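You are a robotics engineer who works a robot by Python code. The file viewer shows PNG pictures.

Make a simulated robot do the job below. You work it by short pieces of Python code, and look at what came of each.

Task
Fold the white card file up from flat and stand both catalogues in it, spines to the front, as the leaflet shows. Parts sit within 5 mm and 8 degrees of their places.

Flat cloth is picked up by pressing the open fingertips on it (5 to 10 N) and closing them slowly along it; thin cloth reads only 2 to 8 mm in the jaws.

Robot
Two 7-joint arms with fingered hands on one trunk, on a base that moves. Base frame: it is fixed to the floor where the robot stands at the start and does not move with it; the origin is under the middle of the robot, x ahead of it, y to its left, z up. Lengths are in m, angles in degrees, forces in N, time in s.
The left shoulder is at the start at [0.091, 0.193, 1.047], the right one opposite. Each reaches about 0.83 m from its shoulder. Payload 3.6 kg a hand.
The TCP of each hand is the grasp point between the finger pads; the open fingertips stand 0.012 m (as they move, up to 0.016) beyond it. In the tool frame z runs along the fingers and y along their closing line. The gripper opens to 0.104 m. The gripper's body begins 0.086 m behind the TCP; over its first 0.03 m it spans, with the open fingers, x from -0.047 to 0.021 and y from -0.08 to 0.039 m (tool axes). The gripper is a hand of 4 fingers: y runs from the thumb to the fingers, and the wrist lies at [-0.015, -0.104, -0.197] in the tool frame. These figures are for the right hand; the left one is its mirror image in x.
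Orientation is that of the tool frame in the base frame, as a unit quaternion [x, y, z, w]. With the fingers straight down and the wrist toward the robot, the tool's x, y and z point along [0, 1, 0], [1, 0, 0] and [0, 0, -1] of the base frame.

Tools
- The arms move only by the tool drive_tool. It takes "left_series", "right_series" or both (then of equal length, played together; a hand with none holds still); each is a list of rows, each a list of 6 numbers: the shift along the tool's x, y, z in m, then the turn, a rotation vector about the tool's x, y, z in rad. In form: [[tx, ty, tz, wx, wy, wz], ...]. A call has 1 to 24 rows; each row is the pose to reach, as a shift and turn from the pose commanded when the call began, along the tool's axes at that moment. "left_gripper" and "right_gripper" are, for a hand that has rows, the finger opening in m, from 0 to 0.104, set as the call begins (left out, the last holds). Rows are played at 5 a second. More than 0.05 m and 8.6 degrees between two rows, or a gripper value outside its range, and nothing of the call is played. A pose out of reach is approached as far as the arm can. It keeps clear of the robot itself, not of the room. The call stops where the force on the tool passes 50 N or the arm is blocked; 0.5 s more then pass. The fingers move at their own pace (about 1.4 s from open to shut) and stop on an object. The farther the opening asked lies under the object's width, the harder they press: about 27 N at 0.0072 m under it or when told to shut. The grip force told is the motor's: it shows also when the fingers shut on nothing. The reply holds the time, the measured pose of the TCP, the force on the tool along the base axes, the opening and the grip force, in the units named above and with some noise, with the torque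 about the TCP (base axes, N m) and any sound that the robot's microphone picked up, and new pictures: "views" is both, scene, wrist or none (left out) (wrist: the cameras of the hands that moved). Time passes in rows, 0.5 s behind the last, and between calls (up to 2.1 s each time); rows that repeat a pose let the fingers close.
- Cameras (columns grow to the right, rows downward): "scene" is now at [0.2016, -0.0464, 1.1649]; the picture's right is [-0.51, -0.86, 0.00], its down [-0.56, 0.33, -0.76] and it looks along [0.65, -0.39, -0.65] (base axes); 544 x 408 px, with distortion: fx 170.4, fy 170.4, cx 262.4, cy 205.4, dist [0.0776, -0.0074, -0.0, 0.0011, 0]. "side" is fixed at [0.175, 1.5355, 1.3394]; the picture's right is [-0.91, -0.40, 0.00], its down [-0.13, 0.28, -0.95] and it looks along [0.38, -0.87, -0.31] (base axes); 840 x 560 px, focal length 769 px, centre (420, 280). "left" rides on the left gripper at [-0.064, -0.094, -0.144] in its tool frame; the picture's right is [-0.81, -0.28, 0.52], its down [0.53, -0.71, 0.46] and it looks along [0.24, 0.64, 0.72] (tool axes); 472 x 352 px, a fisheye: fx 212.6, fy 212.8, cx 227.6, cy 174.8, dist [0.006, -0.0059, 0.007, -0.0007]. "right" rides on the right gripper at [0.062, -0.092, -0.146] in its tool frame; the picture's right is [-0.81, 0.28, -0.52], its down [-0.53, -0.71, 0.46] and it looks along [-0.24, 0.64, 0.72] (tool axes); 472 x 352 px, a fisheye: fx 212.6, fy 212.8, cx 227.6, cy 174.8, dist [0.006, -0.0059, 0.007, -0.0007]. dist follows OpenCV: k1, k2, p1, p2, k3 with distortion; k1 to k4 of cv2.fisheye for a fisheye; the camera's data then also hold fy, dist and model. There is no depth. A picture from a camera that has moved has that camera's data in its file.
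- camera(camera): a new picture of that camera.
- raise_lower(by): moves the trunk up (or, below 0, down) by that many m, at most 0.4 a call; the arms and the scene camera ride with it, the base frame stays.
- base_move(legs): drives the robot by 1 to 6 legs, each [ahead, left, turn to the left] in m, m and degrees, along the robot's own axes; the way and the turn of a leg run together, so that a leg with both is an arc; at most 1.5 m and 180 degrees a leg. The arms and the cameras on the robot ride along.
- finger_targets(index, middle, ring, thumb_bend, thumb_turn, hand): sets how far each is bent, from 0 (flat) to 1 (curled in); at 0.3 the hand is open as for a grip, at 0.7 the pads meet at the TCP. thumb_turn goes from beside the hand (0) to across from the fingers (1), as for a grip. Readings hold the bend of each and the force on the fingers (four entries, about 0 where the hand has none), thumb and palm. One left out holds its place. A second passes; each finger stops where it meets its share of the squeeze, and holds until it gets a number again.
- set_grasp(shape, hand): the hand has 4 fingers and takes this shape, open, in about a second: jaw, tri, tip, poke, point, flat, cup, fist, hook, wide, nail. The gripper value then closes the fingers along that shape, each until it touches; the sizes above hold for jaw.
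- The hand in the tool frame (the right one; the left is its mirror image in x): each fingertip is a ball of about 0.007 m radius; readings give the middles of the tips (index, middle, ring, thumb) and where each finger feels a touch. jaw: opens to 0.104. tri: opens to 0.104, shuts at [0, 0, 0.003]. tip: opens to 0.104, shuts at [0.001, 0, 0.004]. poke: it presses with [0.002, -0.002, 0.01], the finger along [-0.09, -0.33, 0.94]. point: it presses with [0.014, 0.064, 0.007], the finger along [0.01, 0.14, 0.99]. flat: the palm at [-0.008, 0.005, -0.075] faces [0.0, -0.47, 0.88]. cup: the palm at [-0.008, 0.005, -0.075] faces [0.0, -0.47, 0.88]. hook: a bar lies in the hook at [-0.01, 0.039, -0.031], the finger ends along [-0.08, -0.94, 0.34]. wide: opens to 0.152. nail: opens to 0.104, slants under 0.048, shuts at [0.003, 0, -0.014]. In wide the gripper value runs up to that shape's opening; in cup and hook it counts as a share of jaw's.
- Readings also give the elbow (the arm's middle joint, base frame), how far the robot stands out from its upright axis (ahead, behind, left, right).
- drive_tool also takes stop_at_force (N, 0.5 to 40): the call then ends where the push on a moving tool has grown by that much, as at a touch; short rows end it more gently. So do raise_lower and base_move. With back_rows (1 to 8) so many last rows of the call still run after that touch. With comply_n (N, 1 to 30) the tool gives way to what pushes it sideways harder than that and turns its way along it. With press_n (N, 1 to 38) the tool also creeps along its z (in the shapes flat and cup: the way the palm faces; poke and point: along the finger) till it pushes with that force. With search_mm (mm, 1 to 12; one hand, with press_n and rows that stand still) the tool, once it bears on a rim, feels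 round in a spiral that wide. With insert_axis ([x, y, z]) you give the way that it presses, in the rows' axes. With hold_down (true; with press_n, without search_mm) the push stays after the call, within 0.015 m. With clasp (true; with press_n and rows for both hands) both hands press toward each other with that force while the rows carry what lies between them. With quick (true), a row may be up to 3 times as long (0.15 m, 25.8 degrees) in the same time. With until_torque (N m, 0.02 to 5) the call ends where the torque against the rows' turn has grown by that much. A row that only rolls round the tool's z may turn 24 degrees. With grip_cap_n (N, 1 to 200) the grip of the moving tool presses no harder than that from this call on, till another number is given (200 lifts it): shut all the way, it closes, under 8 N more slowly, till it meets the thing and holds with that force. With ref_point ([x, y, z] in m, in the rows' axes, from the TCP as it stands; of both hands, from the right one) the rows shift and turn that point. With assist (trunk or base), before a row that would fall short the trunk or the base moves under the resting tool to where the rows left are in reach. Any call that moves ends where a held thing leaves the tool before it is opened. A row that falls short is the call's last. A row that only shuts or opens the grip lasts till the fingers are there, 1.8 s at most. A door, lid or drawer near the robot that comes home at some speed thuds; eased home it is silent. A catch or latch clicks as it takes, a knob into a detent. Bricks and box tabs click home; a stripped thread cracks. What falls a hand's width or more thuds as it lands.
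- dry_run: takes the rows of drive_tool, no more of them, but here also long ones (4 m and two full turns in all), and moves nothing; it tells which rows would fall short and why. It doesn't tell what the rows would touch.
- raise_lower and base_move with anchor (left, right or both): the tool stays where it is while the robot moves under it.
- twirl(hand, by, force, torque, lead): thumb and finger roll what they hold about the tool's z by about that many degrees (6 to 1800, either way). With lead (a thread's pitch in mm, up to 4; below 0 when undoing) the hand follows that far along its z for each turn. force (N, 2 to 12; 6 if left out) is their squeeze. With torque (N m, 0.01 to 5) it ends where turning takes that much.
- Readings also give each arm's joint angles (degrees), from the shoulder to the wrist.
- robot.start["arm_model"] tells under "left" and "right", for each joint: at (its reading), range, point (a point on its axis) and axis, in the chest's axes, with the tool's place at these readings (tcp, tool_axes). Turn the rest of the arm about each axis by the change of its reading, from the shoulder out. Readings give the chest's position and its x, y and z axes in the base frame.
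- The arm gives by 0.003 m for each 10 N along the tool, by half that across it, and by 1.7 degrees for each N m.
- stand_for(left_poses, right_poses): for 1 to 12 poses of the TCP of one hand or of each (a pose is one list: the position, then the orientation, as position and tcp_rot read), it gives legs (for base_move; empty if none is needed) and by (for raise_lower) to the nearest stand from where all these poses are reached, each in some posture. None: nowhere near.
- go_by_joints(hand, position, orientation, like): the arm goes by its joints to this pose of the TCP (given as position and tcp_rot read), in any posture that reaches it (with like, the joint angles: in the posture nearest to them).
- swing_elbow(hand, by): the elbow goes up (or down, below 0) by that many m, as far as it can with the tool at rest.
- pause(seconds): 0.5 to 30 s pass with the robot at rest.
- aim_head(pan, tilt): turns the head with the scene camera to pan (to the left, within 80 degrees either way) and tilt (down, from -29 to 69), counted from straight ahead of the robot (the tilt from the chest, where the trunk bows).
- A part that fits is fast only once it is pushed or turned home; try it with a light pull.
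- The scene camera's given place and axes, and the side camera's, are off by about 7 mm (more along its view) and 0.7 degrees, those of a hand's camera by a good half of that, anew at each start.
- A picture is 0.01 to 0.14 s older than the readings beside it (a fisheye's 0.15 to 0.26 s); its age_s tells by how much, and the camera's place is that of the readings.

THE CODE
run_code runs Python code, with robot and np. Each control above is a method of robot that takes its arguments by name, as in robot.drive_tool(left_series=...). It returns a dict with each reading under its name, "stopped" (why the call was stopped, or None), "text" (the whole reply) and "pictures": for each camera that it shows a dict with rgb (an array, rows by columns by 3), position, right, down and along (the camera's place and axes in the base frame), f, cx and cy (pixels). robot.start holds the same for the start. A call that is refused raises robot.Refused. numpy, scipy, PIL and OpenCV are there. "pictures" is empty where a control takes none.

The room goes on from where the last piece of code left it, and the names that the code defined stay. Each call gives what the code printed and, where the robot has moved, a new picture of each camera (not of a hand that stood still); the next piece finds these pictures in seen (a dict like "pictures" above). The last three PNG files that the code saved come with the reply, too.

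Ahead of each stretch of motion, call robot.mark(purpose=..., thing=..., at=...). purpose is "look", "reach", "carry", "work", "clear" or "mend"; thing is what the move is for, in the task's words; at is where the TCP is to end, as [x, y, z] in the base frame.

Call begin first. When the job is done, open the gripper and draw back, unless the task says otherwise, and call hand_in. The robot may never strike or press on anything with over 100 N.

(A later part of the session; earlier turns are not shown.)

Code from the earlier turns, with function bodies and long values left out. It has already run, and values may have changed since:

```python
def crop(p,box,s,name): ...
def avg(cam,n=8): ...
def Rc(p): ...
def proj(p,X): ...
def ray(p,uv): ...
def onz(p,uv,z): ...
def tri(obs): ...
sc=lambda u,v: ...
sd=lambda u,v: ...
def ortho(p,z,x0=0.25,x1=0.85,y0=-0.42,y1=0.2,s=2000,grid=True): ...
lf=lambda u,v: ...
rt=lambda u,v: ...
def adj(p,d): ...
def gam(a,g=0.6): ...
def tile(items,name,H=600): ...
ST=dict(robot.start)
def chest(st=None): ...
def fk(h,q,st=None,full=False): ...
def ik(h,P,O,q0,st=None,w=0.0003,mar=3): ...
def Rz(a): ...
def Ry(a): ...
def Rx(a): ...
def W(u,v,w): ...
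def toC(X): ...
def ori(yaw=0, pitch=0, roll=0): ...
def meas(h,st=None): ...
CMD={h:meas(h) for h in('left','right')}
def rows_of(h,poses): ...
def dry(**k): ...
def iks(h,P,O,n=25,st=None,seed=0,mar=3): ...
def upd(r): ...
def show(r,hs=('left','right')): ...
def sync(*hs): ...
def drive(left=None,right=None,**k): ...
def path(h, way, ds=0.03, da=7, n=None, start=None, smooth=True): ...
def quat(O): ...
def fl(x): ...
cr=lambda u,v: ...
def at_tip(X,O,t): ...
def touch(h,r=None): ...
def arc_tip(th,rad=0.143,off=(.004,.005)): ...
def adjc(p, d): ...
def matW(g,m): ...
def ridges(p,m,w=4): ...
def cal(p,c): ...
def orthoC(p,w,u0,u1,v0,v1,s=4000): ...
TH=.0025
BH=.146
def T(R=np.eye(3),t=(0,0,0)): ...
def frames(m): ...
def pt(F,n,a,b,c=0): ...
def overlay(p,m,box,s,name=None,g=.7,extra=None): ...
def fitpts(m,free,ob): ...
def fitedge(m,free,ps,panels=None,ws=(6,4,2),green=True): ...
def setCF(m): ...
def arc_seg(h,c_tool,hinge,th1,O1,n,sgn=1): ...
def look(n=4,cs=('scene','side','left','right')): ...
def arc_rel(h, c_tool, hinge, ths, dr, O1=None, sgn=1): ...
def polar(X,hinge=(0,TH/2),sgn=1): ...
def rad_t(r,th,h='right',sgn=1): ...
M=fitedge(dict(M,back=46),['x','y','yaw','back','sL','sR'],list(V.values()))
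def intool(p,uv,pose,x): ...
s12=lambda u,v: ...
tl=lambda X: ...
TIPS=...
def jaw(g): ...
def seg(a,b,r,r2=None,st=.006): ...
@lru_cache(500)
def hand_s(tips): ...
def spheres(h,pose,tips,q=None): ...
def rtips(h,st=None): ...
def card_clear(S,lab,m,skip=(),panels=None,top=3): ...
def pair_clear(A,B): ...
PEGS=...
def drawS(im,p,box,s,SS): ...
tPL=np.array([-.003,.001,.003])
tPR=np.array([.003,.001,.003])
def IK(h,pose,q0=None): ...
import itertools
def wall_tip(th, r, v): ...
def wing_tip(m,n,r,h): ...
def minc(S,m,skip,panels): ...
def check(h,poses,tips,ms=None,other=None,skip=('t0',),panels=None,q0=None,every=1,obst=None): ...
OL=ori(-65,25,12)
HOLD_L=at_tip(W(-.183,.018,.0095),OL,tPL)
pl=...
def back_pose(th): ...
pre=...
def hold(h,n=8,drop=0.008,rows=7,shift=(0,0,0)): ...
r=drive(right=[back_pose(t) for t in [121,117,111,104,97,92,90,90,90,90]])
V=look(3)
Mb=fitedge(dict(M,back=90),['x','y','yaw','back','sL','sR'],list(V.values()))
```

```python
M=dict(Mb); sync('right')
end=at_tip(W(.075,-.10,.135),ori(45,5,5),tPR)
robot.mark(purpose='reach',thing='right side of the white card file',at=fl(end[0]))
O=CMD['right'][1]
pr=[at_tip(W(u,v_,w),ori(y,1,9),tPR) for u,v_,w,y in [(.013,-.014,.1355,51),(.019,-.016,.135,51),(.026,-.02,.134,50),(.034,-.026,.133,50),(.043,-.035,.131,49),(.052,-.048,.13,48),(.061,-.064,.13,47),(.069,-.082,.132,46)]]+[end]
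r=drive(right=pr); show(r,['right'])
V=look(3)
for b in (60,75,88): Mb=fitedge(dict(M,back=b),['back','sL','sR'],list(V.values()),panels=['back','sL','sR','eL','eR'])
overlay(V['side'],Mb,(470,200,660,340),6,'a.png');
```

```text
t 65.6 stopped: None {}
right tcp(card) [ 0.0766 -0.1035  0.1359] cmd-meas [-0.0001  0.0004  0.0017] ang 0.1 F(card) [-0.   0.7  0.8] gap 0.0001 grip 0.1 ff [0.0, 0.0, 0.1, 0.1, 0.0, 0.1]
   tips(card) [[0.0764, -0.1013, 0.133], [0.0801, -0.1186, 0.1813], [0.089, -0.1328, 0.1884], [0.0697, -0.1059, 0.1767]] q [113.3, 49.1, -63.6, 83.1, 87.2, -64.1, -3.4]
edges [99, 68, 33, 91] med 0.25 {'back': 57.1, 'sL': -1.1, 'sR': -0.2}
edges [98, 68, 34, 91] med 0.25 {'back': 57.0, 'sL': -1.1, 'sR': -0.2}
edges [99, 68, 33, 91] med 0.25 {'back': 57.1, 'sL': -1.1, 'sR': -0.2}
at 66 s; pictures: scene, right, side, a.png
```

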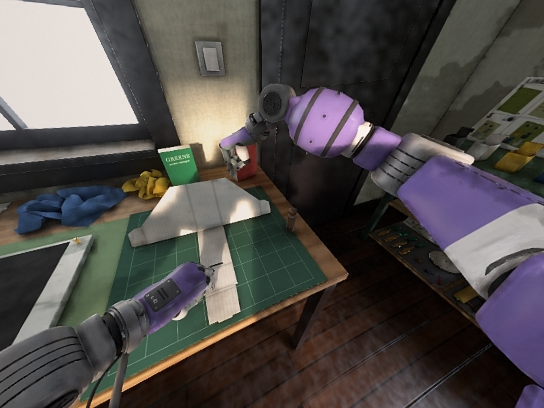

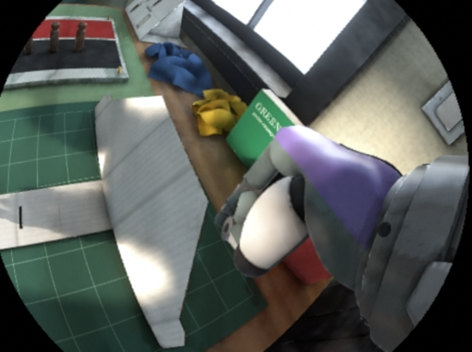

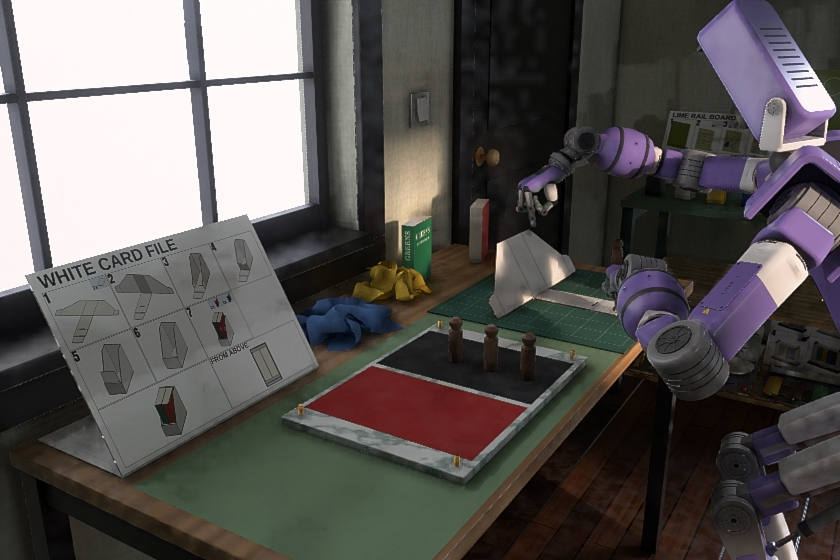

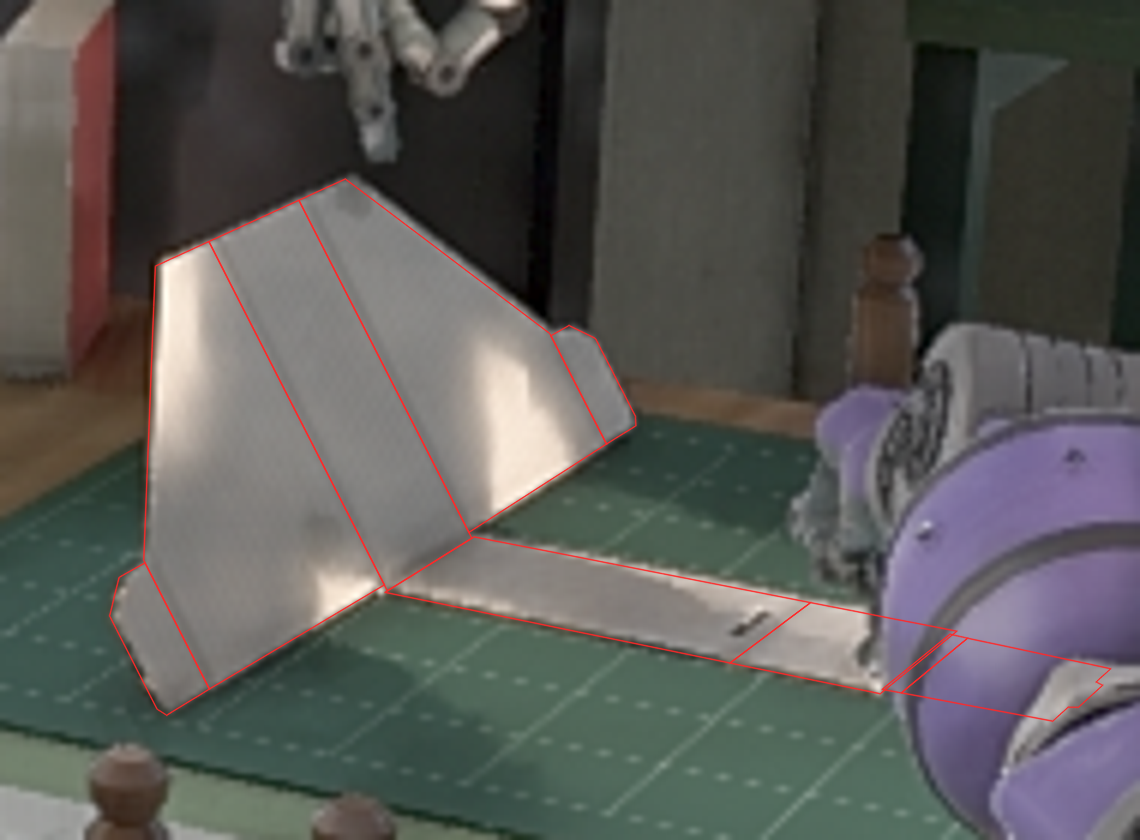

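```python
M=dict(Mb); setCF(M); print('peg',toC([.464,-.292,.85]))
def box(c,ax,dims,st=.012):
    g=np.array(list(itertools.product(*[np.linspace(-d/2+.004,d/2-.004,max(2,int(d/st)+1)) for d in dims]))); return np.c_[np.array(c)+g@Rz(ax).T,np.full(len(g),.005)]
BOOKS=np.vstack([box((.826,-.317,.834),8.5,(.031,.103,.146)),box((.898,-.078,.834),-1.2,(.028,.104,.146))])
OBST=(np.vstack([PEGS,BOOKS]),np.array(['peg']*len(PEGS)+['book']*len(BOOKS)))
SLh=spheres('left',meas('left'),rtips('left'),ST['left_joint angles'])
def search(h,X,m,tip,tips,grid,other,panels,top=5,skip=('t0',),q0=None):
    out=[]
    for y,p_,r_ in itertools.product(*grid):
        ps=at_tip(X,ori(y,p_,r_),tip); S=spheres(h,ps,tips); c=minc(S,m,skip,panels)
        if c[1][0]<0: continue
        pc=pair_clear(S,other)[0] if other is not None else 999; oc=pair_clear(S,OBST)[0]
        out.append((min(c[1][0]*4,pc,oc,40),c,pc,oc,(y,p_,r_),ps))
    out.sort(key=lambda x:-x[0]); k=0
    for o in out[:40]:
        qq,ok,pts=IK(h,o[5],q0)
        if ok:
            print('  ',o[1:5],qq.round(0).astype(int)); k+=1
            if k>=top: break
for phi,h_ in [(0,.018),(25,.018),(60,.026),(90,.03),(118,.03)]:
    m=dict(M,back=88,sR=phi,sL=0); print(phi)
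    search('right',wing_tip(m,'R',.123,h_),m,tPR,TIPS['poke'],[(20,40,60,80,100),(-15,0,15,30),(-30,-15,0,15,30)],SLh,['back','sR','eR'])
```

```text
peg [-0.0878 -0.2284  0.0862]
0
   (('eR', (2, 'th')), 232, 91, (80, -15, 30)) [ 111   29  -64   34  100 -102  -51]
   (('eR', (0, 'th')), 233, 87, (80, 0, 30)) [ 106   33  -58   34  108 -100  -59]
   (('eR', (0, 'th')), 234, 84, (80, 15, 30)) [ 103   32  -51   26  115 -102  -70]
25
   (('eR', (3, 'th')), 194, 41, (60, -15, 30)) [101  52 -65  76 108 -82 -17]
   (('eR', (3, 'th')), 194, 28, (60, 0, 30)) [ 93  57 -58  80 116 -73 -28]
   (('eR', (2, 'th')), 195, 19, (60, 15, 30)) [ 85  61 -54  81 130 -64 -45]
   (('eR', (2, 'th')), 196, 13, (60, 30, 30)) [ 71  60 -42  79 140 -64 -62]
   (('sR', (2, 'f0')), 193, 34, (80, 30, 30)) [ 86  46 -47  55 134 -93 -69]
60
   (('eR', (2, 'th')), 124, 26, (20, -15, 30)) [ 98  70 -70 117  85 -54  47]
   (('sR', (2, 'f0')), 124, 18, (40, 0, 30)) [ 94  72 -69 113 102 -44   9]
   (('eR', (1, 'th')), 124, 18, (20, 0, 30)) [ 91  78 -70 126  71 -37  51]
   (('sR', (1, 'f0')), 124, 40, (40, -15, 30)) [100  64 -69 106 100 -62  19]
   (('eR', (0, 'th')), 124, 13, (20, 15, 30)) [ 72  82 -59 130  42 -21  66]
90
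   (('sR', (2, 'f0')), 61, 74, (20, 30, 30)) [ 34  61 -25 137  15 -28  66]
   (('sR', (1, 'f0')), 61, 73, (20, 15, 30)) [ 66  70 -51 136  32 -37  73]
   (('sR', (0, 'f0')), 61, 74, (20, 0, 30)) [ 83  67 -60 131  57 -49  65]
   (('sR', (0, 'f0')), 64, 36, (40, 30, 30)) [ 68  73 -58 124 107  -8 -17]
118
at 66 s; pictures: none, as the robot has not moved
```

```python
KN=np.array([[0,.018,.127,58,-15,36],[20,.020,.127,52,-15,35],[45,.030,.127,40,-14,30],[70,.037,.126,36,-2,26],[90,.040,.125,42,14,20],[120,.042,.124,48,28,8]])
def wing_pose(n,phi,KN=KN,m=None):
    h_,r_,y,p_,ro=[np.interp(phi,KN[:,0],KN[:,j]) for j in range(1,6)]; s=1 if n=='R' else -1
    bk=np.interp(phi,[0,30,70,120],[89,89,87,86]); mm=dict(m or M,back=bk); mm['s'+n]=phi
    return at_tip(wing_tip(mm,n,r_,h_),ori(s*y,p_,s*ro),tPR if n=='R' else tPL),mm
phis=list(np.arange(0,121,10.)); PW=[wing_pose('R',a) for a in phis]
O0=PW[0][0][1]
pre=path('right',[at_tip(W(.078,-.15,.095),ori(52,-8,20),tPR),at_tip(W(.062,-.164,.045),ori(57,-14,33),tPR),at_tip(W(.042,-.164,.020),O0,tPR)],ds=.016,da=5)
q=check('right',pre,TIPS['poke'],M,SLh,skip=(),every=2)
check('right',[x[0] for x in PW],TIPS['poke'],[x[1] for x in PW],SLh,q0=q)
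print([minc(SLh,x[1],['t0'],['sR','eR']) for x in PW[-3:]])
r=dry(right=pre+[x[0] for x in PW])
```

```text
0 OK [114  48 -63  77  92 -68  -9] [('sR', (16, 't0')), ('back', (59, 'f0'))] (265, 'th', 'f2') 117
2 OK [114  43 -63  61  98 -78 -19] [('sR', (23, 't0')), ('back', (76, 'f0'))] (277, 't0', 'f2') 96
4 OK [116  36 -63  43 102 -87 -29] [('sR', (26, 't0')), ('eR', (55, 't0'))] (282, 'arm', 'palm') 82
6 OK [118  26 -64  18 102 -94 -41] [('sR', (20, 't0')), ('eR', (31, 't0'))] (250, 'arm', 'palm') 85
7 NO [118  24 -67  11 105 -96 -44] [('sR', (20, 't0')), ('eR', (24, 't0'))] (241, 'arm', 'f0') 88
8 NO [116  24 -68  11 107 -96 -44] [('eR', (16, 'th')), ('sR', (18, 'th'))] (238, 'arm', 'f0') 86
9 OK [115  24 -69  11 108 -97 -44] [('eR', (3, 'th')), ('sR', (8, 'th'))] (235, 'arm', 'f0') 75
0 OK [107  40 -67  47 111 -90 -28] [('eR', (-2, 'th')), ('sR', (5, 'th'))] (240, 't0', 'f1') 78
1 OK [104  48 -66  62 112 -84 -19] [('eR', (0, 'th')), ('sR', (6, 'th'))] (224, 't0', 'f1') 61
2 OK [101  54 -66  74 112 -79 -12] [('eR', (2, 'th')), ('sR', (7, 'th'))] (207, 't0', 'f1') 40
3 OK [ 99  60 -66  86 110 -72  -3] [('eR', (2, 'th')), ('sR', (7, 'th'))] (187, 't0', 'f1') 25
4 OK [ 98  64 -66  97 106 -67   7] [('eR', (3, 'th')), ('sR', (6, 'f0'))] (167, 't0', 'f1') 27
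5 OK [ 97  67 -66 106 101 -60  14] [('sR', (4, 'f0')), ('eR', (5, 'th'))] (145, 't0', 'f1') 35
6 OK [ 96  70 -66 114  96 -54  20] [('sR', (2, 'f0')), ('eR', (8, 'th'))] (123, 't0', 'f1') 37
7 OK [ 95  71 -67 121  87 -48  28] [('sR', (0, 'f0')), ('eR', (11, 'th'))] (101, 't0', 'f1') 49
8 OK [ 92  72 -67 126  78 -41  30] [('sR', (-3, 'f0')), ('eR', (9, 'f0'))] (80, 't0', 'f1') 63
9 OK [ 89  71 -66 130  67 -34  33] [('sR', (-5, 'f0')), ('eR', (7, 'f0'))] (61, 't0', 'f1') 76
10 OK [ 86  68 -65 132  54 -35  39] [('sR', (-6, 'f0')), ('eR', (5, 'f0'))] (47, 't0', 'f1') 93
11 OK [ 83  63 -63 133  42 -36  43] [('sR', (-6, 'f0')), ('eR', (3, 'f0'))] (33, 'th', 'f1') 100
12 OK [ 79  59 -61 132  32 -36  45] [('sR', (-6, 'f1')), ('eR', (2, 'f0'))] (26, 'th', 'f2') 92
[('mat', (9, 'th')), ('eR', (2, 'f2')), ('mat', (9, 'th'))]
right hand would fall short: row 8, 9, 10 (row 8: the arm is stretched; short by 0.014 m and 4.0 degrees; another posture of the arm reaches the last pose; with assist the robot looks for a place from which the rows are in reach)
right fingertips at the last pose, as now bent (base frame): [[0.49, -0.046, 0.813], [0.479, -0.077, 0.853], [0.486, -0.093, 0.857], [0.472, -0.063, 0.85]]
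at 66 s; pictures: scene, side
```

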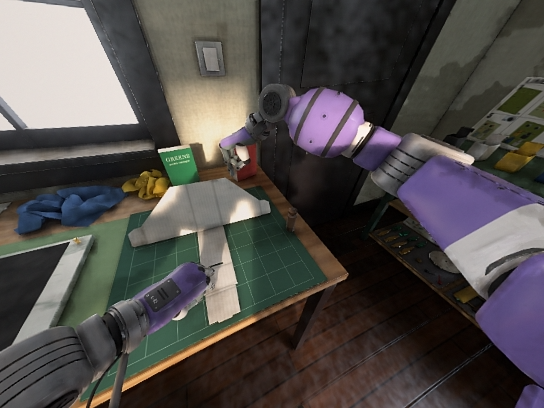

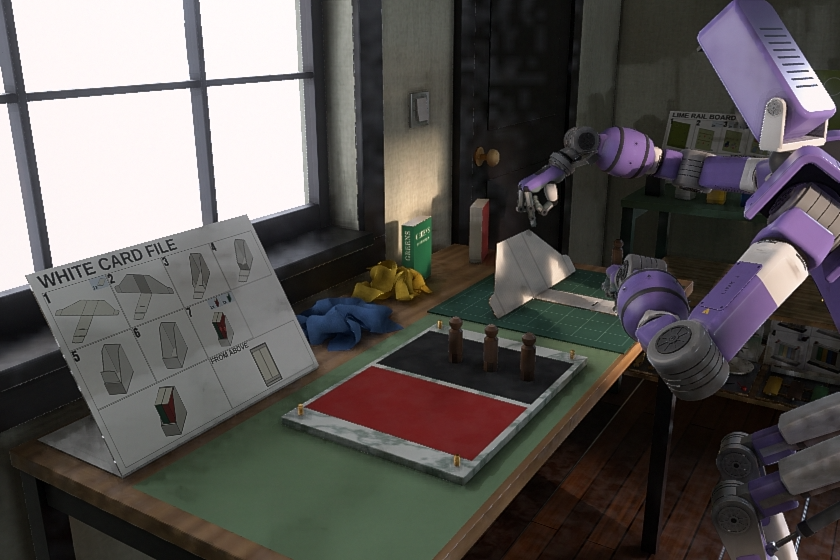

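```python
KN=np.array([[0,.017,.127,54,-13,35],[20,.019,.127,51,-14,35],[45,.029,.127,40,-12,31],[70,.036,.126,37,2,28],[90,.039,.126,43,19,22],[120,.041,.125,48,32,8]])
pre=path('right',[at_tip(W(.076,-.15,.095),ori(46,-3,13),tPR),at_tip(W(.058,-.164,.045),ori(47,-8,22),tPR),at_tip(W(.04,-.164,.022),ori(49,-10,28),tPR)],ds=.017,da=5)
PW=[at_tip(W(.025,-.164,.019),ori(52,-12,32),tPR)]+[wing_pose('R',a,KN)[0] for a in [0,4,9,15,21,28,35]]
r=dry(right=pre+PW)
if 'short' not in r['text']:
    robot.mark(purpose='reach',thing='right side of the white card file',at=fl(pre[-1][0]))
    r=drive(right=pre)
    robot.mark(purpose='work',thing='fold the right side in',at=fl(wing_pose('R',112,KN)[0][0]))
    r=drive(right=PW); show(r); print(touch('right',r))
    V=look(3)
    Mb=fitedge(dict(M,back=89,sR=35),['x','y','yaw','back','sL','sR'],list(V.values()))
    overlay(V['side'],Mb,(470,200,660,340),6,'a.png'); overlay(V['scene'],Mb,(110,140,310,340),5,'b.png'); overlay(V['right'],Mb,(0,50,400,352),3,'c.png');
```

```text
every row is in reach
right fingertips at the last pose, as now bent (base frame): [[0.502, -0.215, 0.79], [0.525, -0.243, 0.826], [0.532, -0.26, 0.825], [0.517, -0.229, 0.829]]
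t 69.9 stopped: None {}
left tcp(card) [-0.1843  0.0227  0.0099] cmd-meas [ 0.0019 -0.0017 -0.0049] ang 0.4 F(card) [-2.   2.6 14.4] gap 0.0 grip 0.0 ff [14.4, 0.1, 0.0, 0.0, 0.0, 0.0]
   tips(card) [[-0.1828, 0.0174, 0.0076], [-0.1952, 0.0438, 0.0519], [-0.1858, 0.0565, 0.0601], [-0.2052, 0.0338, 0.0437]] q [70.4, 46.7, -60.3, 132.9, 43.5, -39.6, -0.3]
right tcp(card) [-0.0637 -0.1488  0.0272] cmd-meas [0.0005 0.     0.0016] ang 0.5 F(card) [ 0.8 -1.   0.1] gap 0.0001 grip 0.0 ff [1.2, 0.0, 0.0, 0.1, 0.0, 0.1]
   tips(card) [[-0.0652, -0.1461, 0.0251], [-0.0384, -0.17, 0.062], [-0.0283, -0.185, 0.0618], [-0.0489, -0.1587, 0.0647]] q [95.3, 62.7, -62.6, 92.5, 107.9, -67.9, 0.7]
[[-0.0701, -0.1429, 0.0251], None, None, None]
edges [163, 118, 55, 113] med 0.28 {'x': 0.593, 'y': -0.0878, 'yaw': -11.4, 'back': 80.6, 'sL': -1.0, 'sR': 35.0}
at 70 s; pictures: scene, right, side, a.png, b.png, c.png
```

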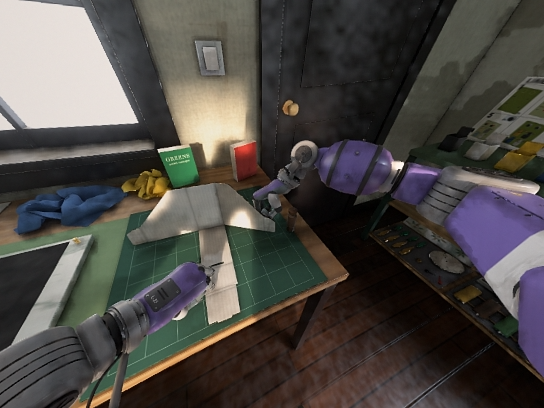

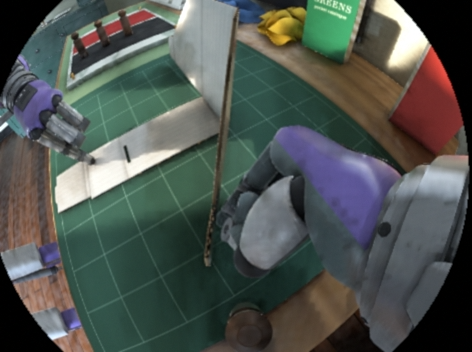

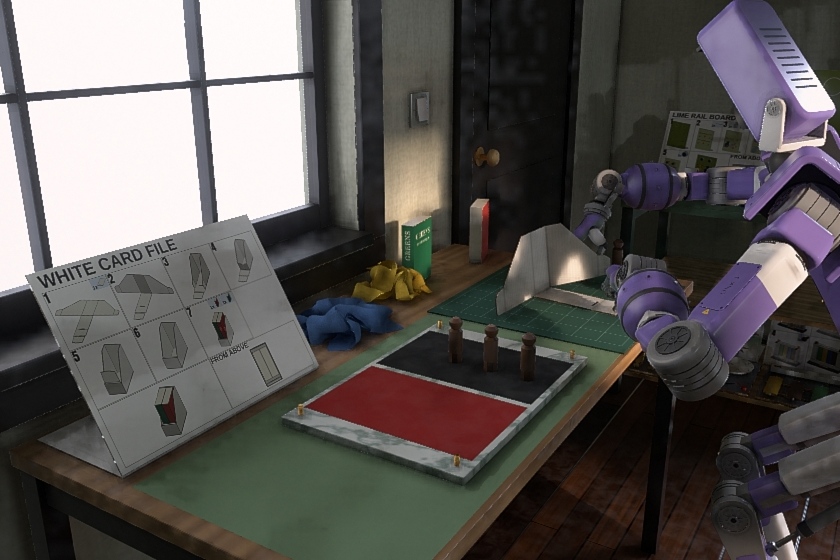

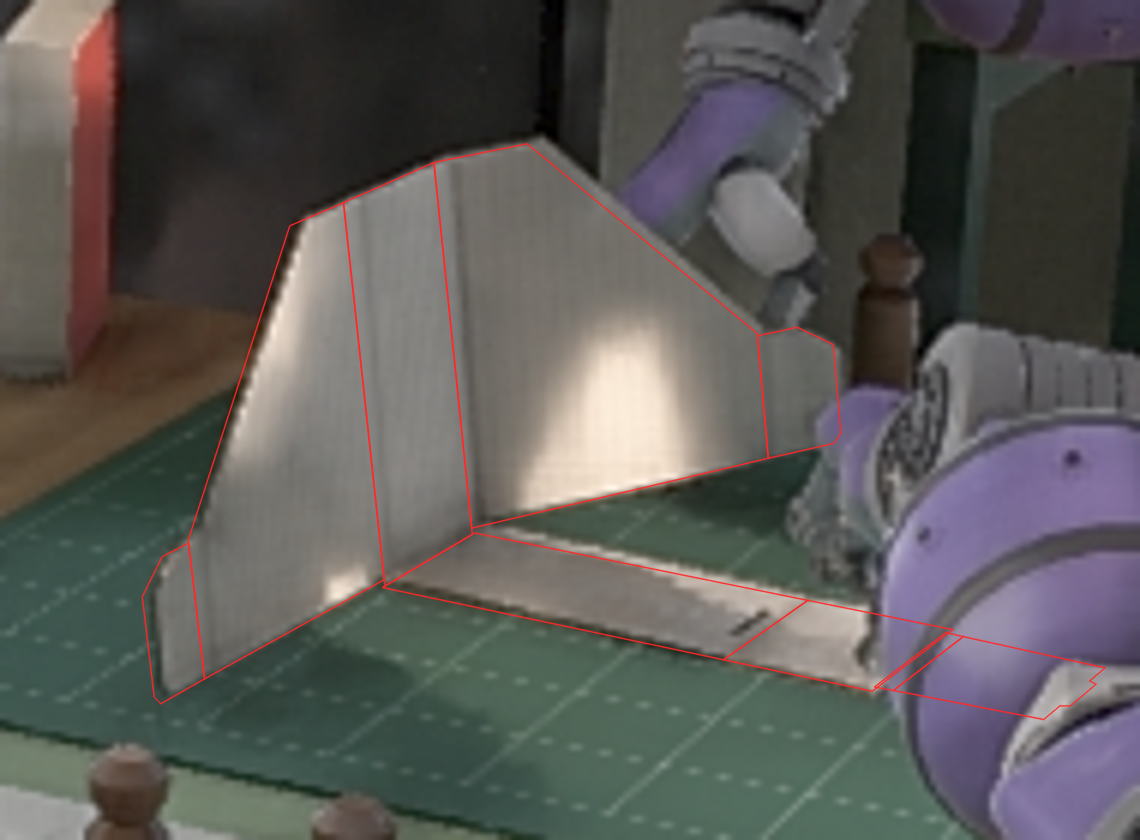

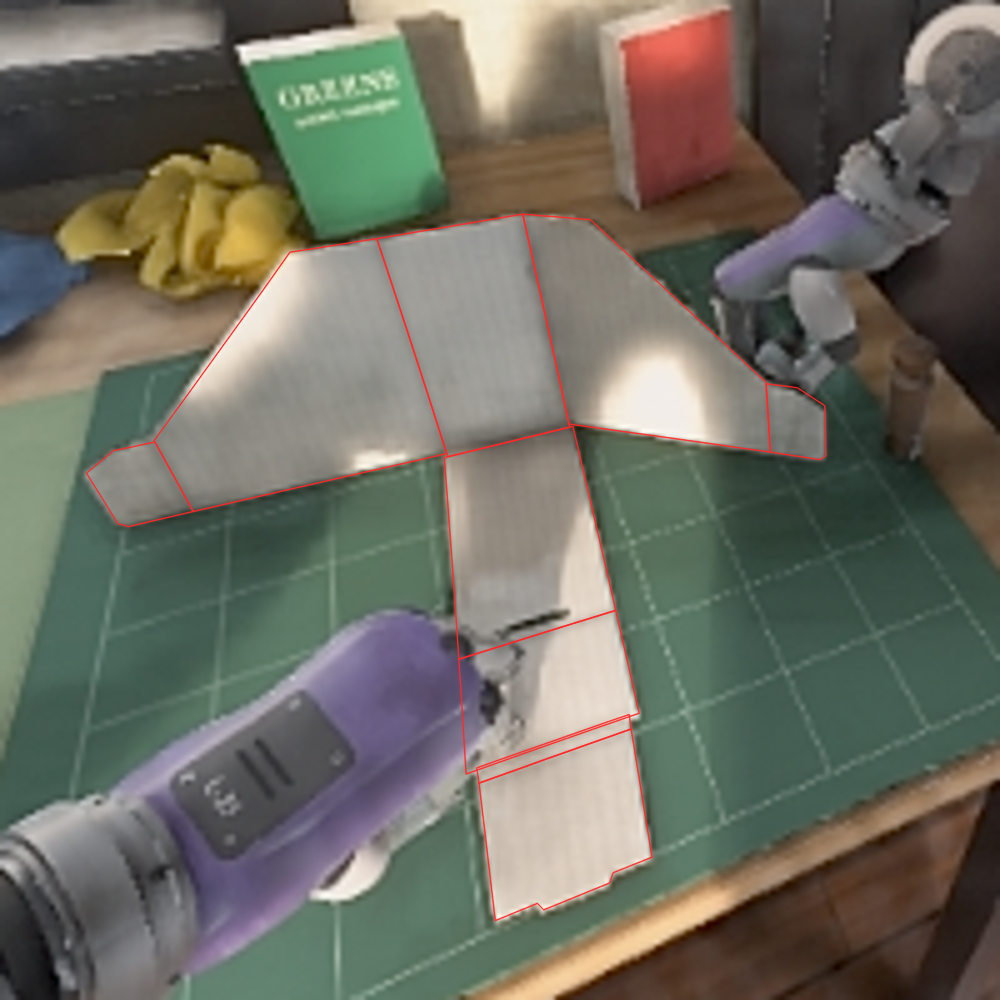

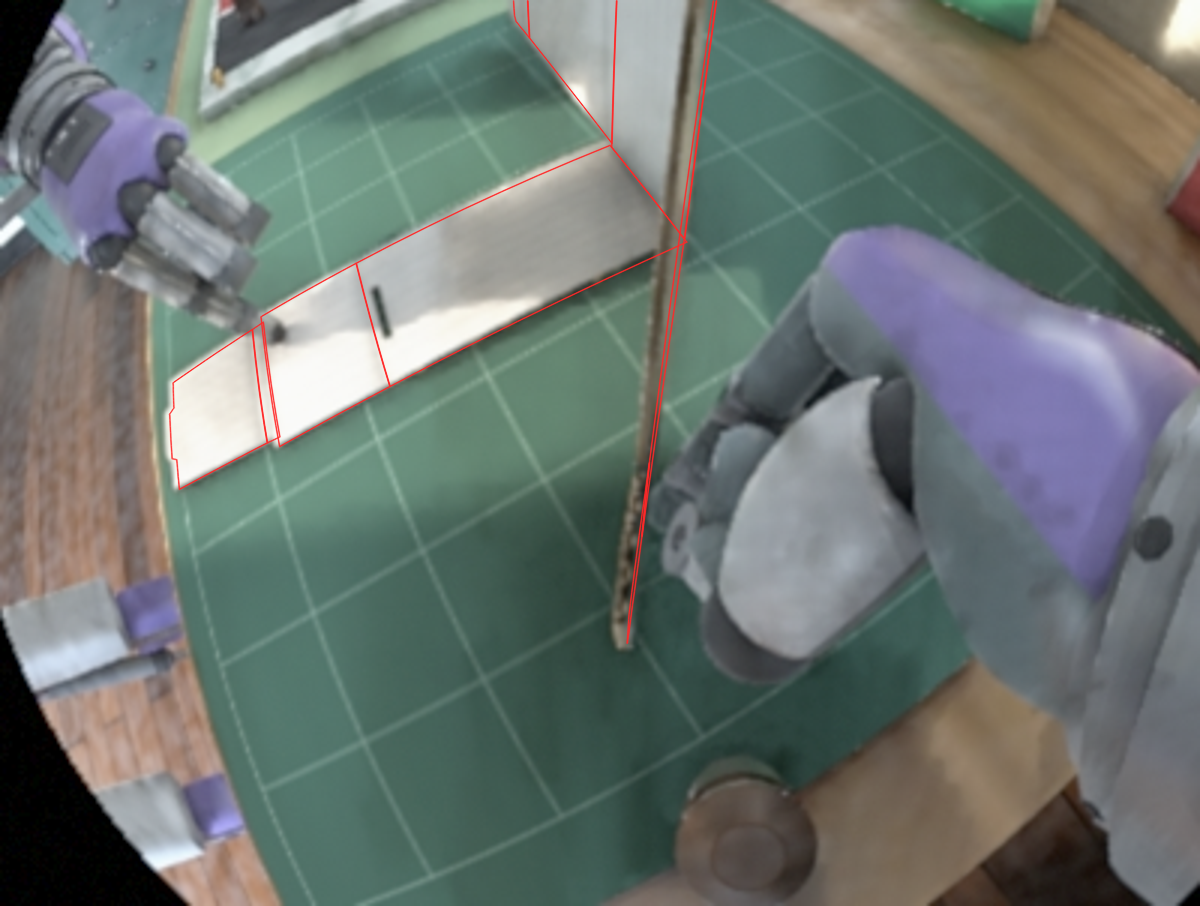

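```python
M=dict(Mb,x=.5915,y=-.0865,yaw=-11.3); setCF(M); print('cam',toC(V['right']['position']))
KN=np.array([[35,.025,.128,45,-13,33],[45,.027,.128,41,-11,32],[70,.031,.128,38,4,29],[90,.034,.128,44,21,23],[120,.037,.127,49,34,9]])
phis=[40,47,55,63,71,79,87,94,100]; PW=[wing_pose('R',a,KN) for a in phis+[104,108,112]]
check('right',[x[0] for x in PW],TIPS['poke'],[x[1] for x in PW],SLh,every=2)
r=dry(right=[x[0] for x in PW])
if 'short' not in r['text']:
    r=drive(right=[x[0] for x in PW[:9]]); show(r,['right']); print(touch('right',r))
    if not r['stopped'] and r['right_finger forces'][0]<3:
        r=drive(right=[x[0] for x in PW[9:]],stop_at_force=2.5); show(r); print(touch('right',r))
    V=look(3)
    Mb=fitedge(dict(M,back=85,sR=113),['x','y','yaw','back','sL','sR'],list(V.values()))
    overlay(V['side'],Mb,(470,200,660,340),6,'a.png'); overlay(V['scene'],Mb,(110,140,310,340),5,'b.png'); overlay(V['right'],Mb,(0,0,400,352),3,'c.png');
```

```text
cam [-0.0788 -0.201   0.2014]
0 OK [ 94  65 -63  97 107 -65   5] [('eR', (4, 'th')), ('sR', (6, 'f0'))] (168, 't0', 'f1') 21
2 OK [ 91  71 -63 111 102 -52  12] [('sR', (3, 'f0')), ('eR', (7, 'th'))] (136, 't0', 'f1') 21
4 OK [ 87  74 -63 122  91 -38  20] [('sR', (0, 'f0')), ('eR', (9, 'f0'))] (100, 't0', 'f1') 33
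6 OK [ 82  74 -64 128  75 -25  22] [('sR', (-3, 'f0')), ('eR', (4, 'f0'))] (66, 't0', 'f1') 55
8 OK [ 75  69 -58 131  52 -24  35] [('sR', (-4, 'f0')), ('eR', (1, 'f0'))] (46, 't0', 'f1') 76
10 OK [ 71  65 -54 132  41 -27  39] [('sR', (-5, 'f0')), ('eR', (0, 'f0'))] (35, 'th', 'f1') 82
11 OK [ 69  62 -53 132  36 -28  40] [('sR', (-5, 'f0')), ('eR', (-1, 'f0'))] (30, 'th', 'f1') 85
every row is in reach
right fingertips at the last pose, as now bent (base frame): [[0.478, -0.06, 0.808], [0.468, -0.094, 0.845], [0.475, -0.111, 0.847], [0.46, -0.081, 0.843]]
t 72.1 stopped: None {}
right tcp(card) [-0.1219 -0.0271  0.0444] cmd-meas [-0.0013  0.0008  0.0011] ang 0.1 F(card) [ 0.7 -1.7 -0.6] gap 0.0001 grip 0.1 ff [0.0, 0.7, 0.0, 0.1, 0.1, 0.1]
   tips(card) [[-0.1242, -0.0252, 0.0427], [-0.1203, -0.059, 0.0802], [-0.1107, -0.0744, 0.0819], [-0.1312, -0.0479, 0.0791]] q [78.5, 69.7, -62.2, 130.3, 51.4, -22.8, 36.1]
[None, [-0.0922, -0.0192, 0.0795], None, None]
t 74.2 stopped: None {}
left tcp(card) [-0.1843  0.0226  0.0105] cmd-meas [ 0.0007 -0.0014 -0.0055] ang 0.4 F(card) [-0.7  1.5 14.3] gap 0.0 grip 0.0 ff [14.7, 0.0, 0.1, 0.0, 0.1, 0.0]
   tips(card) [[-0.1838, 0.0184, 0.0081], [-0.1956, 0.0436, 0.0525], [-0.1864, 0.0564, 0.0607], [-0.2055, 0.0334, 0.0442]] q [70.6, 46.6, -60.1, 133.0, 43.4, -39.8, -0.2]
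right tcp(card) [-0.1156  0.0009  0.0452] cmd-meas [-0.0015 -0.0012  0.0017] ang 0.4 F(card) [-0.9 -0.2  0.2] gap 0.0001 grip 0.0 ff [0.2, 0.4, 0.1, 0.0, 0.0, 0.0]
   tips(card) [[-0.1176, 0.0037, 0.0428], [-0.1191, -0.0312, 0.0807], [-0.1101, -0.0467, 0.0836], [-0.1296, -0.0199, 0.0783]] q [71.2, 62.8, -55.9, 131.7, 33.2, -27.6, 43.5]
[]
edges [106, 114, 58, 79] med 0.27 {'x': 0.5916, 'y': -0.0874, 'yaw': -11.0, 'back': 72.9, 'sL': -1.0, 'sR': 113.6}
at 74 s; pictures: scene, right, side, a.png, b.png, c.png
```

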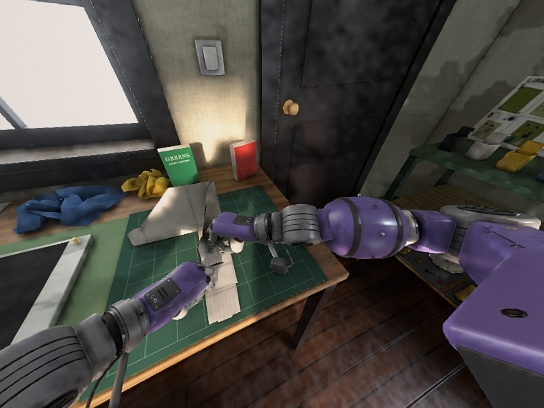

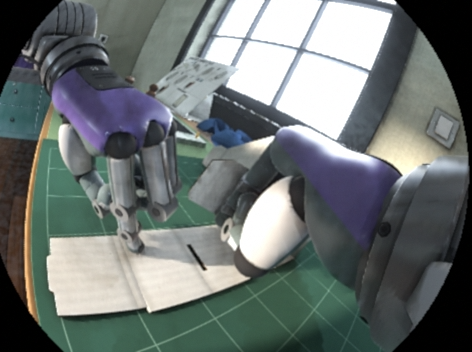

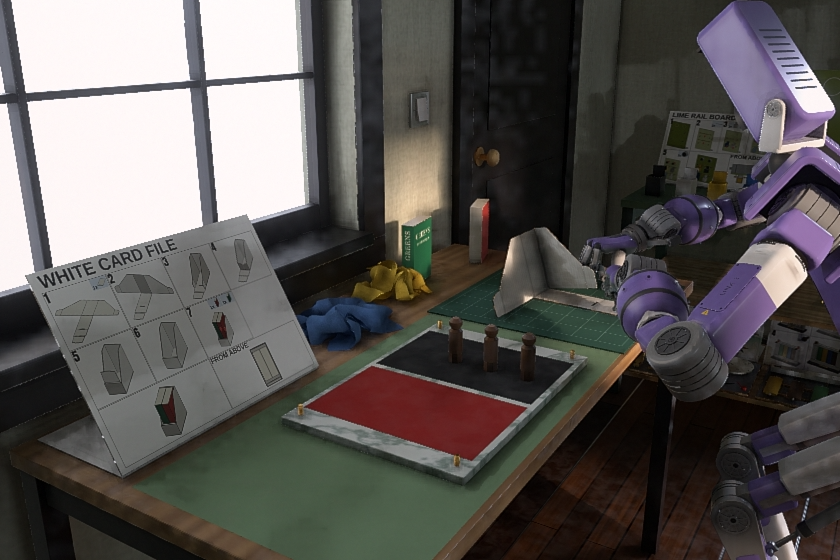

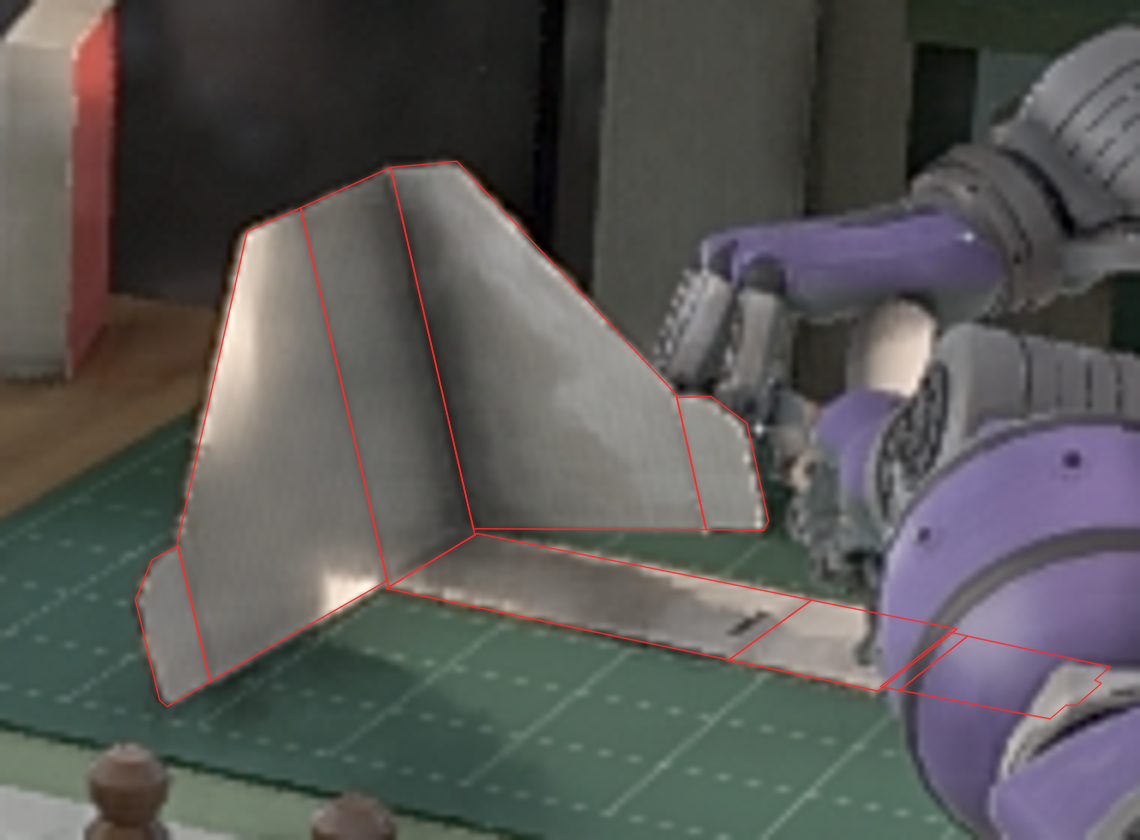

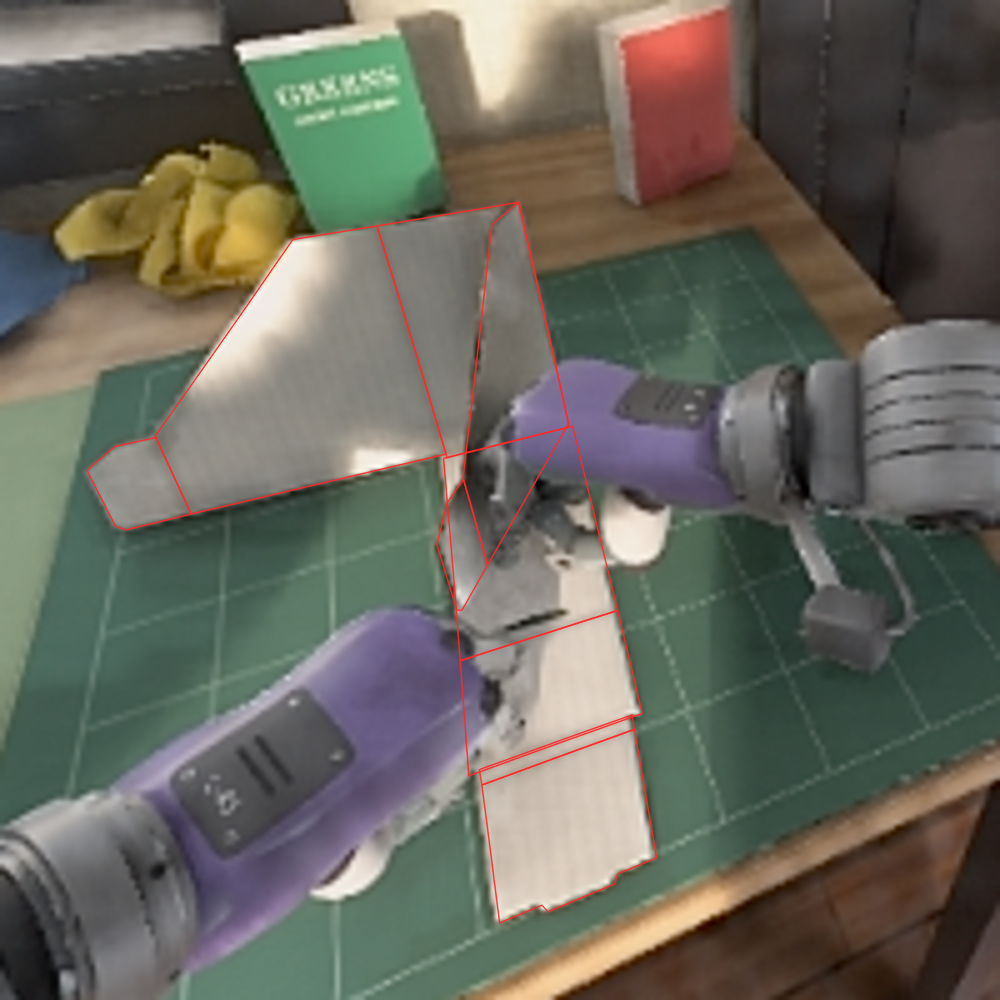

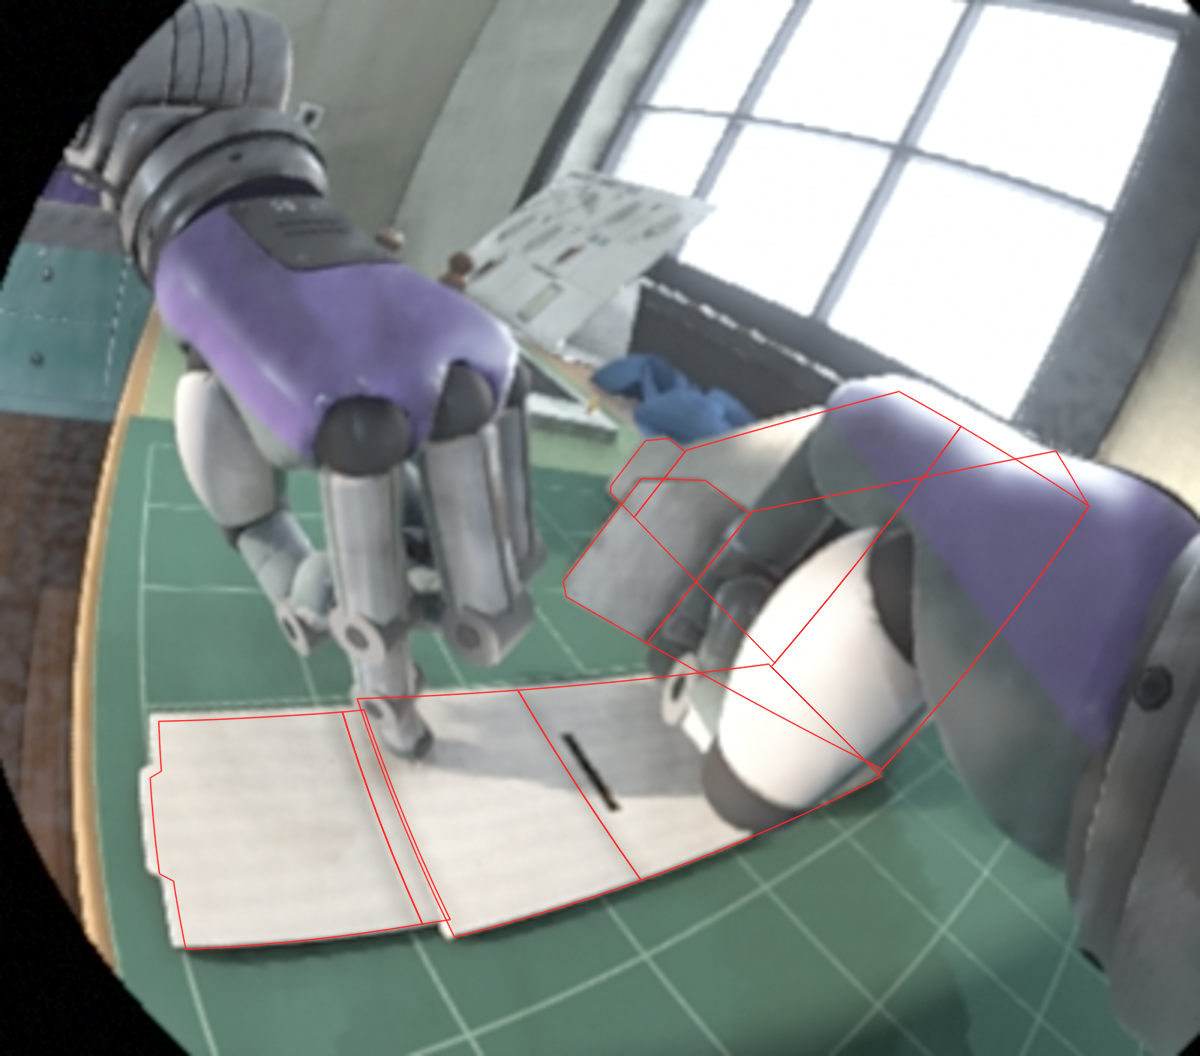

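```python
M=dict(Mb); setCF(M); sync('right')
pr=[at_tip(W(u,v_,w),ori(y,p_,ro),tPR) for u,v_,w,y,p_,ro in [(-.121,-.008,.044,47,28,13),(-.126,-.028,.046,46,24,16),(-.128,-.05,.048,45,20,17),(-.129,-.073,.05,44,16,17),(-.131,-.095,.052,43,13,16),(-.137,-.115,.054,42,11,13),(-.15,-.128,.056,42,11,9),(-.168,-.13,.057,43,12,5),(-.185,-.12,.055,45,14,2)]]
check('right',pr,TIPS['poke'],dict(M,sR=50),SLh,every=2)
r=dry(right=pr)
if 'short' not in r['text']:
    robot.mark(purpose='clear',thing='right side of the white card file',at=fl(pr[-1][0]))
    r=drive(right=pr); show(r,['right'])
    V=look(3)
    for a in (50,62,74): Mb=fitedge(dict(M,back=70,sR=a),['x','y','yaw','back','sL','sR'],list(V.values()))
    overlay(V['side'],Mb,(470,200,660,340),6,'a.png'); overlay(V['scene'],Mb,(110,140,310,340),5,'b.png'); overlay(V['right'],Mb,(0,0,400,352),3,'c.png');
```

```text
0 OK [ 73  66 -57 133  38 -28  42] [('eR', (40, 'palm')), ('base', (44, 'th'))] (38, 'th', 'f1') 85
2 OK [ 80  74 -60 132  61 -28  31] [('sR', (24, 'f2')), ('eR', (29, 'palm'))] (64, 't0', 'f1') 71
4 OK [ 83  81 -60 133  74 -33  24] [('sR', (0, 'f2')), ('eR', (0, 'f2'))] (101, 'f0', 'f1') 59
6 OK [ 83  89 -59 140  66 -35  31] [('eR', (3, 'f2')), ('sR', (29, 'f2'))] (125, 'f0', 'f1') 57
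7 NO [ 25  99  -7 142  59 -26  38] [('eR', (18, 'f2')), ('sR', (47, 'f2'))] (122, 'f0', 'f0') 69
8 NO [ 14 121  -8 142 -15 -11 117] [('eR', (35, 'f2')), ('sR', (61, 'f2'))] (109, 'f0', 'f0') 89
right hand would fall short: row 8, 9 (row 8: joint 4 at its end (1 is at the shoulder); short by 0.004 m and 1.0 degrees; the last pose is in reach with the trunk moved by 0.1 m; with assist the robot looks for a place from which the rows are in reach)
right fingertips at the last pose, as now bent (base frame): [[0.387, -0.172, 0.819], [0.381, -0.192, 0.866], [0.386, -0.208, 0.872], [0.374, -0.179, 0.861]]
at 74 s; pictures: scene, side
```

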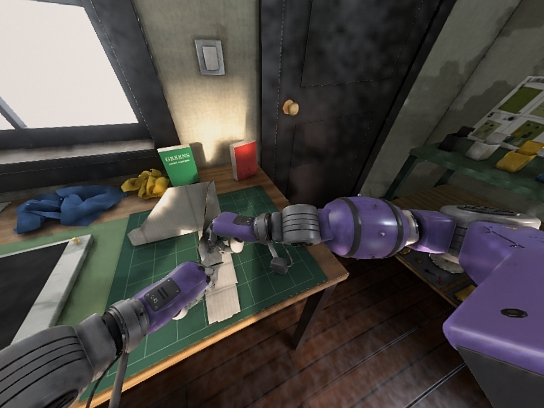

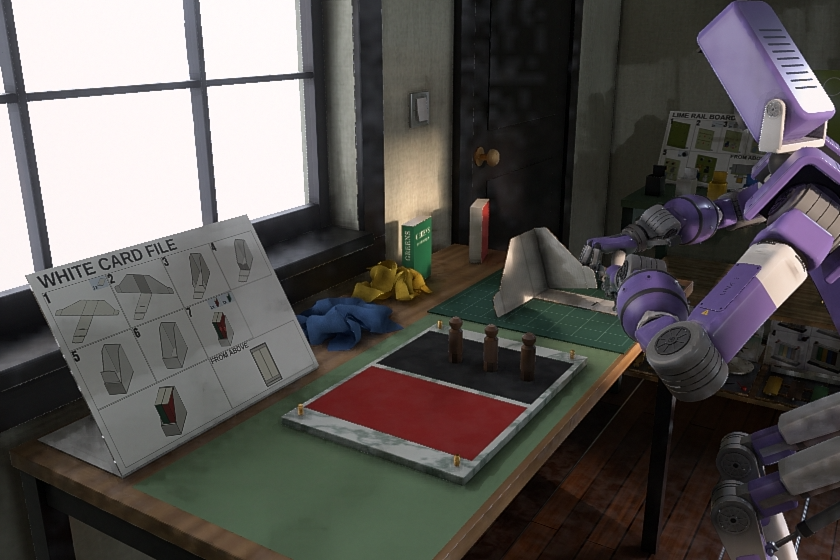

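```python
pr=[at_tip(W(u,v_,w),ori(y,p_,ro),tPR) for u,v_,w,y,p_,ro in [(-.121,-.008,.044,50,28,12),(-.126,-.028,.046,53,24,13),(-.128,-.05,.049,56,20,13),(-.130,-.072,.052,59,15,13),(-.134,-.093,.055,62,11,12),(-.144,-.11,.057,65,9,10),(-.162,-.118,.058,68,9,8),(-.182,-.112,.056,71,10,5),(-.2,-.094,.052,74,13,2)]]
check('right',pr,TIPS['poke'],dict(M,sR=55),SLh,every=2)
r=dry(right=pr)
if 'short' not in r['text']:
    robot.mark(purpose='clear',thing='right side of the white card file',at=fl(pr[-1][0]))
    r=drive(right=pr); show(r,['right'])
    V=look(3)
    for a in (50,62,74): Mb=fitedge(dict(M,back=70,sR=a),['x','y','yaw','back','sL','sR'],list(V.values()))
    overlay(V['side'],Mb,(470,200,660,340),6,'a.png'); overlay(V['scene'],Mb,(110,140,310,340),5,'b.png'); overlay(V['right'],Mb,(0,0,400,352),3,'c.png');
```

```text
0 OK [ 77  67 -60 132  44 -26  36] [('eR', (28, 'palm')), ('sR', (35, 'palm'))] (39, 'th', 'f1') 80
2 OK [ 85  73 -63 128  82 -29   5] [('sR', (21, 't2')), ('eR', (21, 't2'))] (63, 'f0', 'f1') 67
4 OK [ 89  76 -60 125  98 -43 -10] [('eR', (-5, 'f2')), ('sR', (1, 'f2'))] (94, 'f0', 'f1') 64
6 OK [ 88  82 -60 129 102 -45 -17] [('eR', (5, 'f2')), ('sR', (23, 'f2'))] (108, 'f0', 'f1') 74
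8 OK [ 85  84 -62 139  92 -36 -15] [('eR', (49, 'f2')), ('mat', (58, 'f0'))] (79, 'f0', 'f0') 106
every row is in reach
right fingertips at the last pose, as now bent (base frame): [[0.377, -0.144, 0.816], [0.383, -0.163, 0.863], [0.395, -0.175, 0.87], [0.37, -0.155, 0.858]]
t 76.4 stopped: None {}
right tcp(card) [-0.1978 -0.0969  0.0544] cmd-meas [0.0004 0.0005 0.0002] ang 0.4 F(card) [ 0.6 -0.4 -0.4] gap 0.0001 grip 0.1 ff [0.1, 0.0, 0.0, 0.0, 0.0, 0.0]
   tips(card) [[-0.2006, -0.096, 0.0513], [-0.1914, -0.1131, 0.0992], [-0.1777, -0.123, 0.1061], [-0.2054, -0.109, 0.0933]] q [92.4, 84.5, -70.1, 138.7, 93.1, -34.9, -17.0]
edges [159, 116, 55, 50] med 0.25 {'x': 0.5911, 'y': -0.0873, 'yaw': -11.4, 'back': 64.0, 'sL': -0.5, 'sR': 56.8}
edges [159, 116, 55, 50] med 0.25 {'x': 0.5912, 'y': -0.0873, 'yaw': -11.4, 'back': 64.0, 'sL': -0.5, 'sR': 56.8}
edges [159, 116, 55, 51] med 0.25 {'x': 0.5911, 'y': -0.0873, 'yaw': -11.4, 'back': 64.0, 'sL': -0.5, 'sR': 56.7}
at 76 s; pictures: scene, right, side, a.png, b.png, c.png
```

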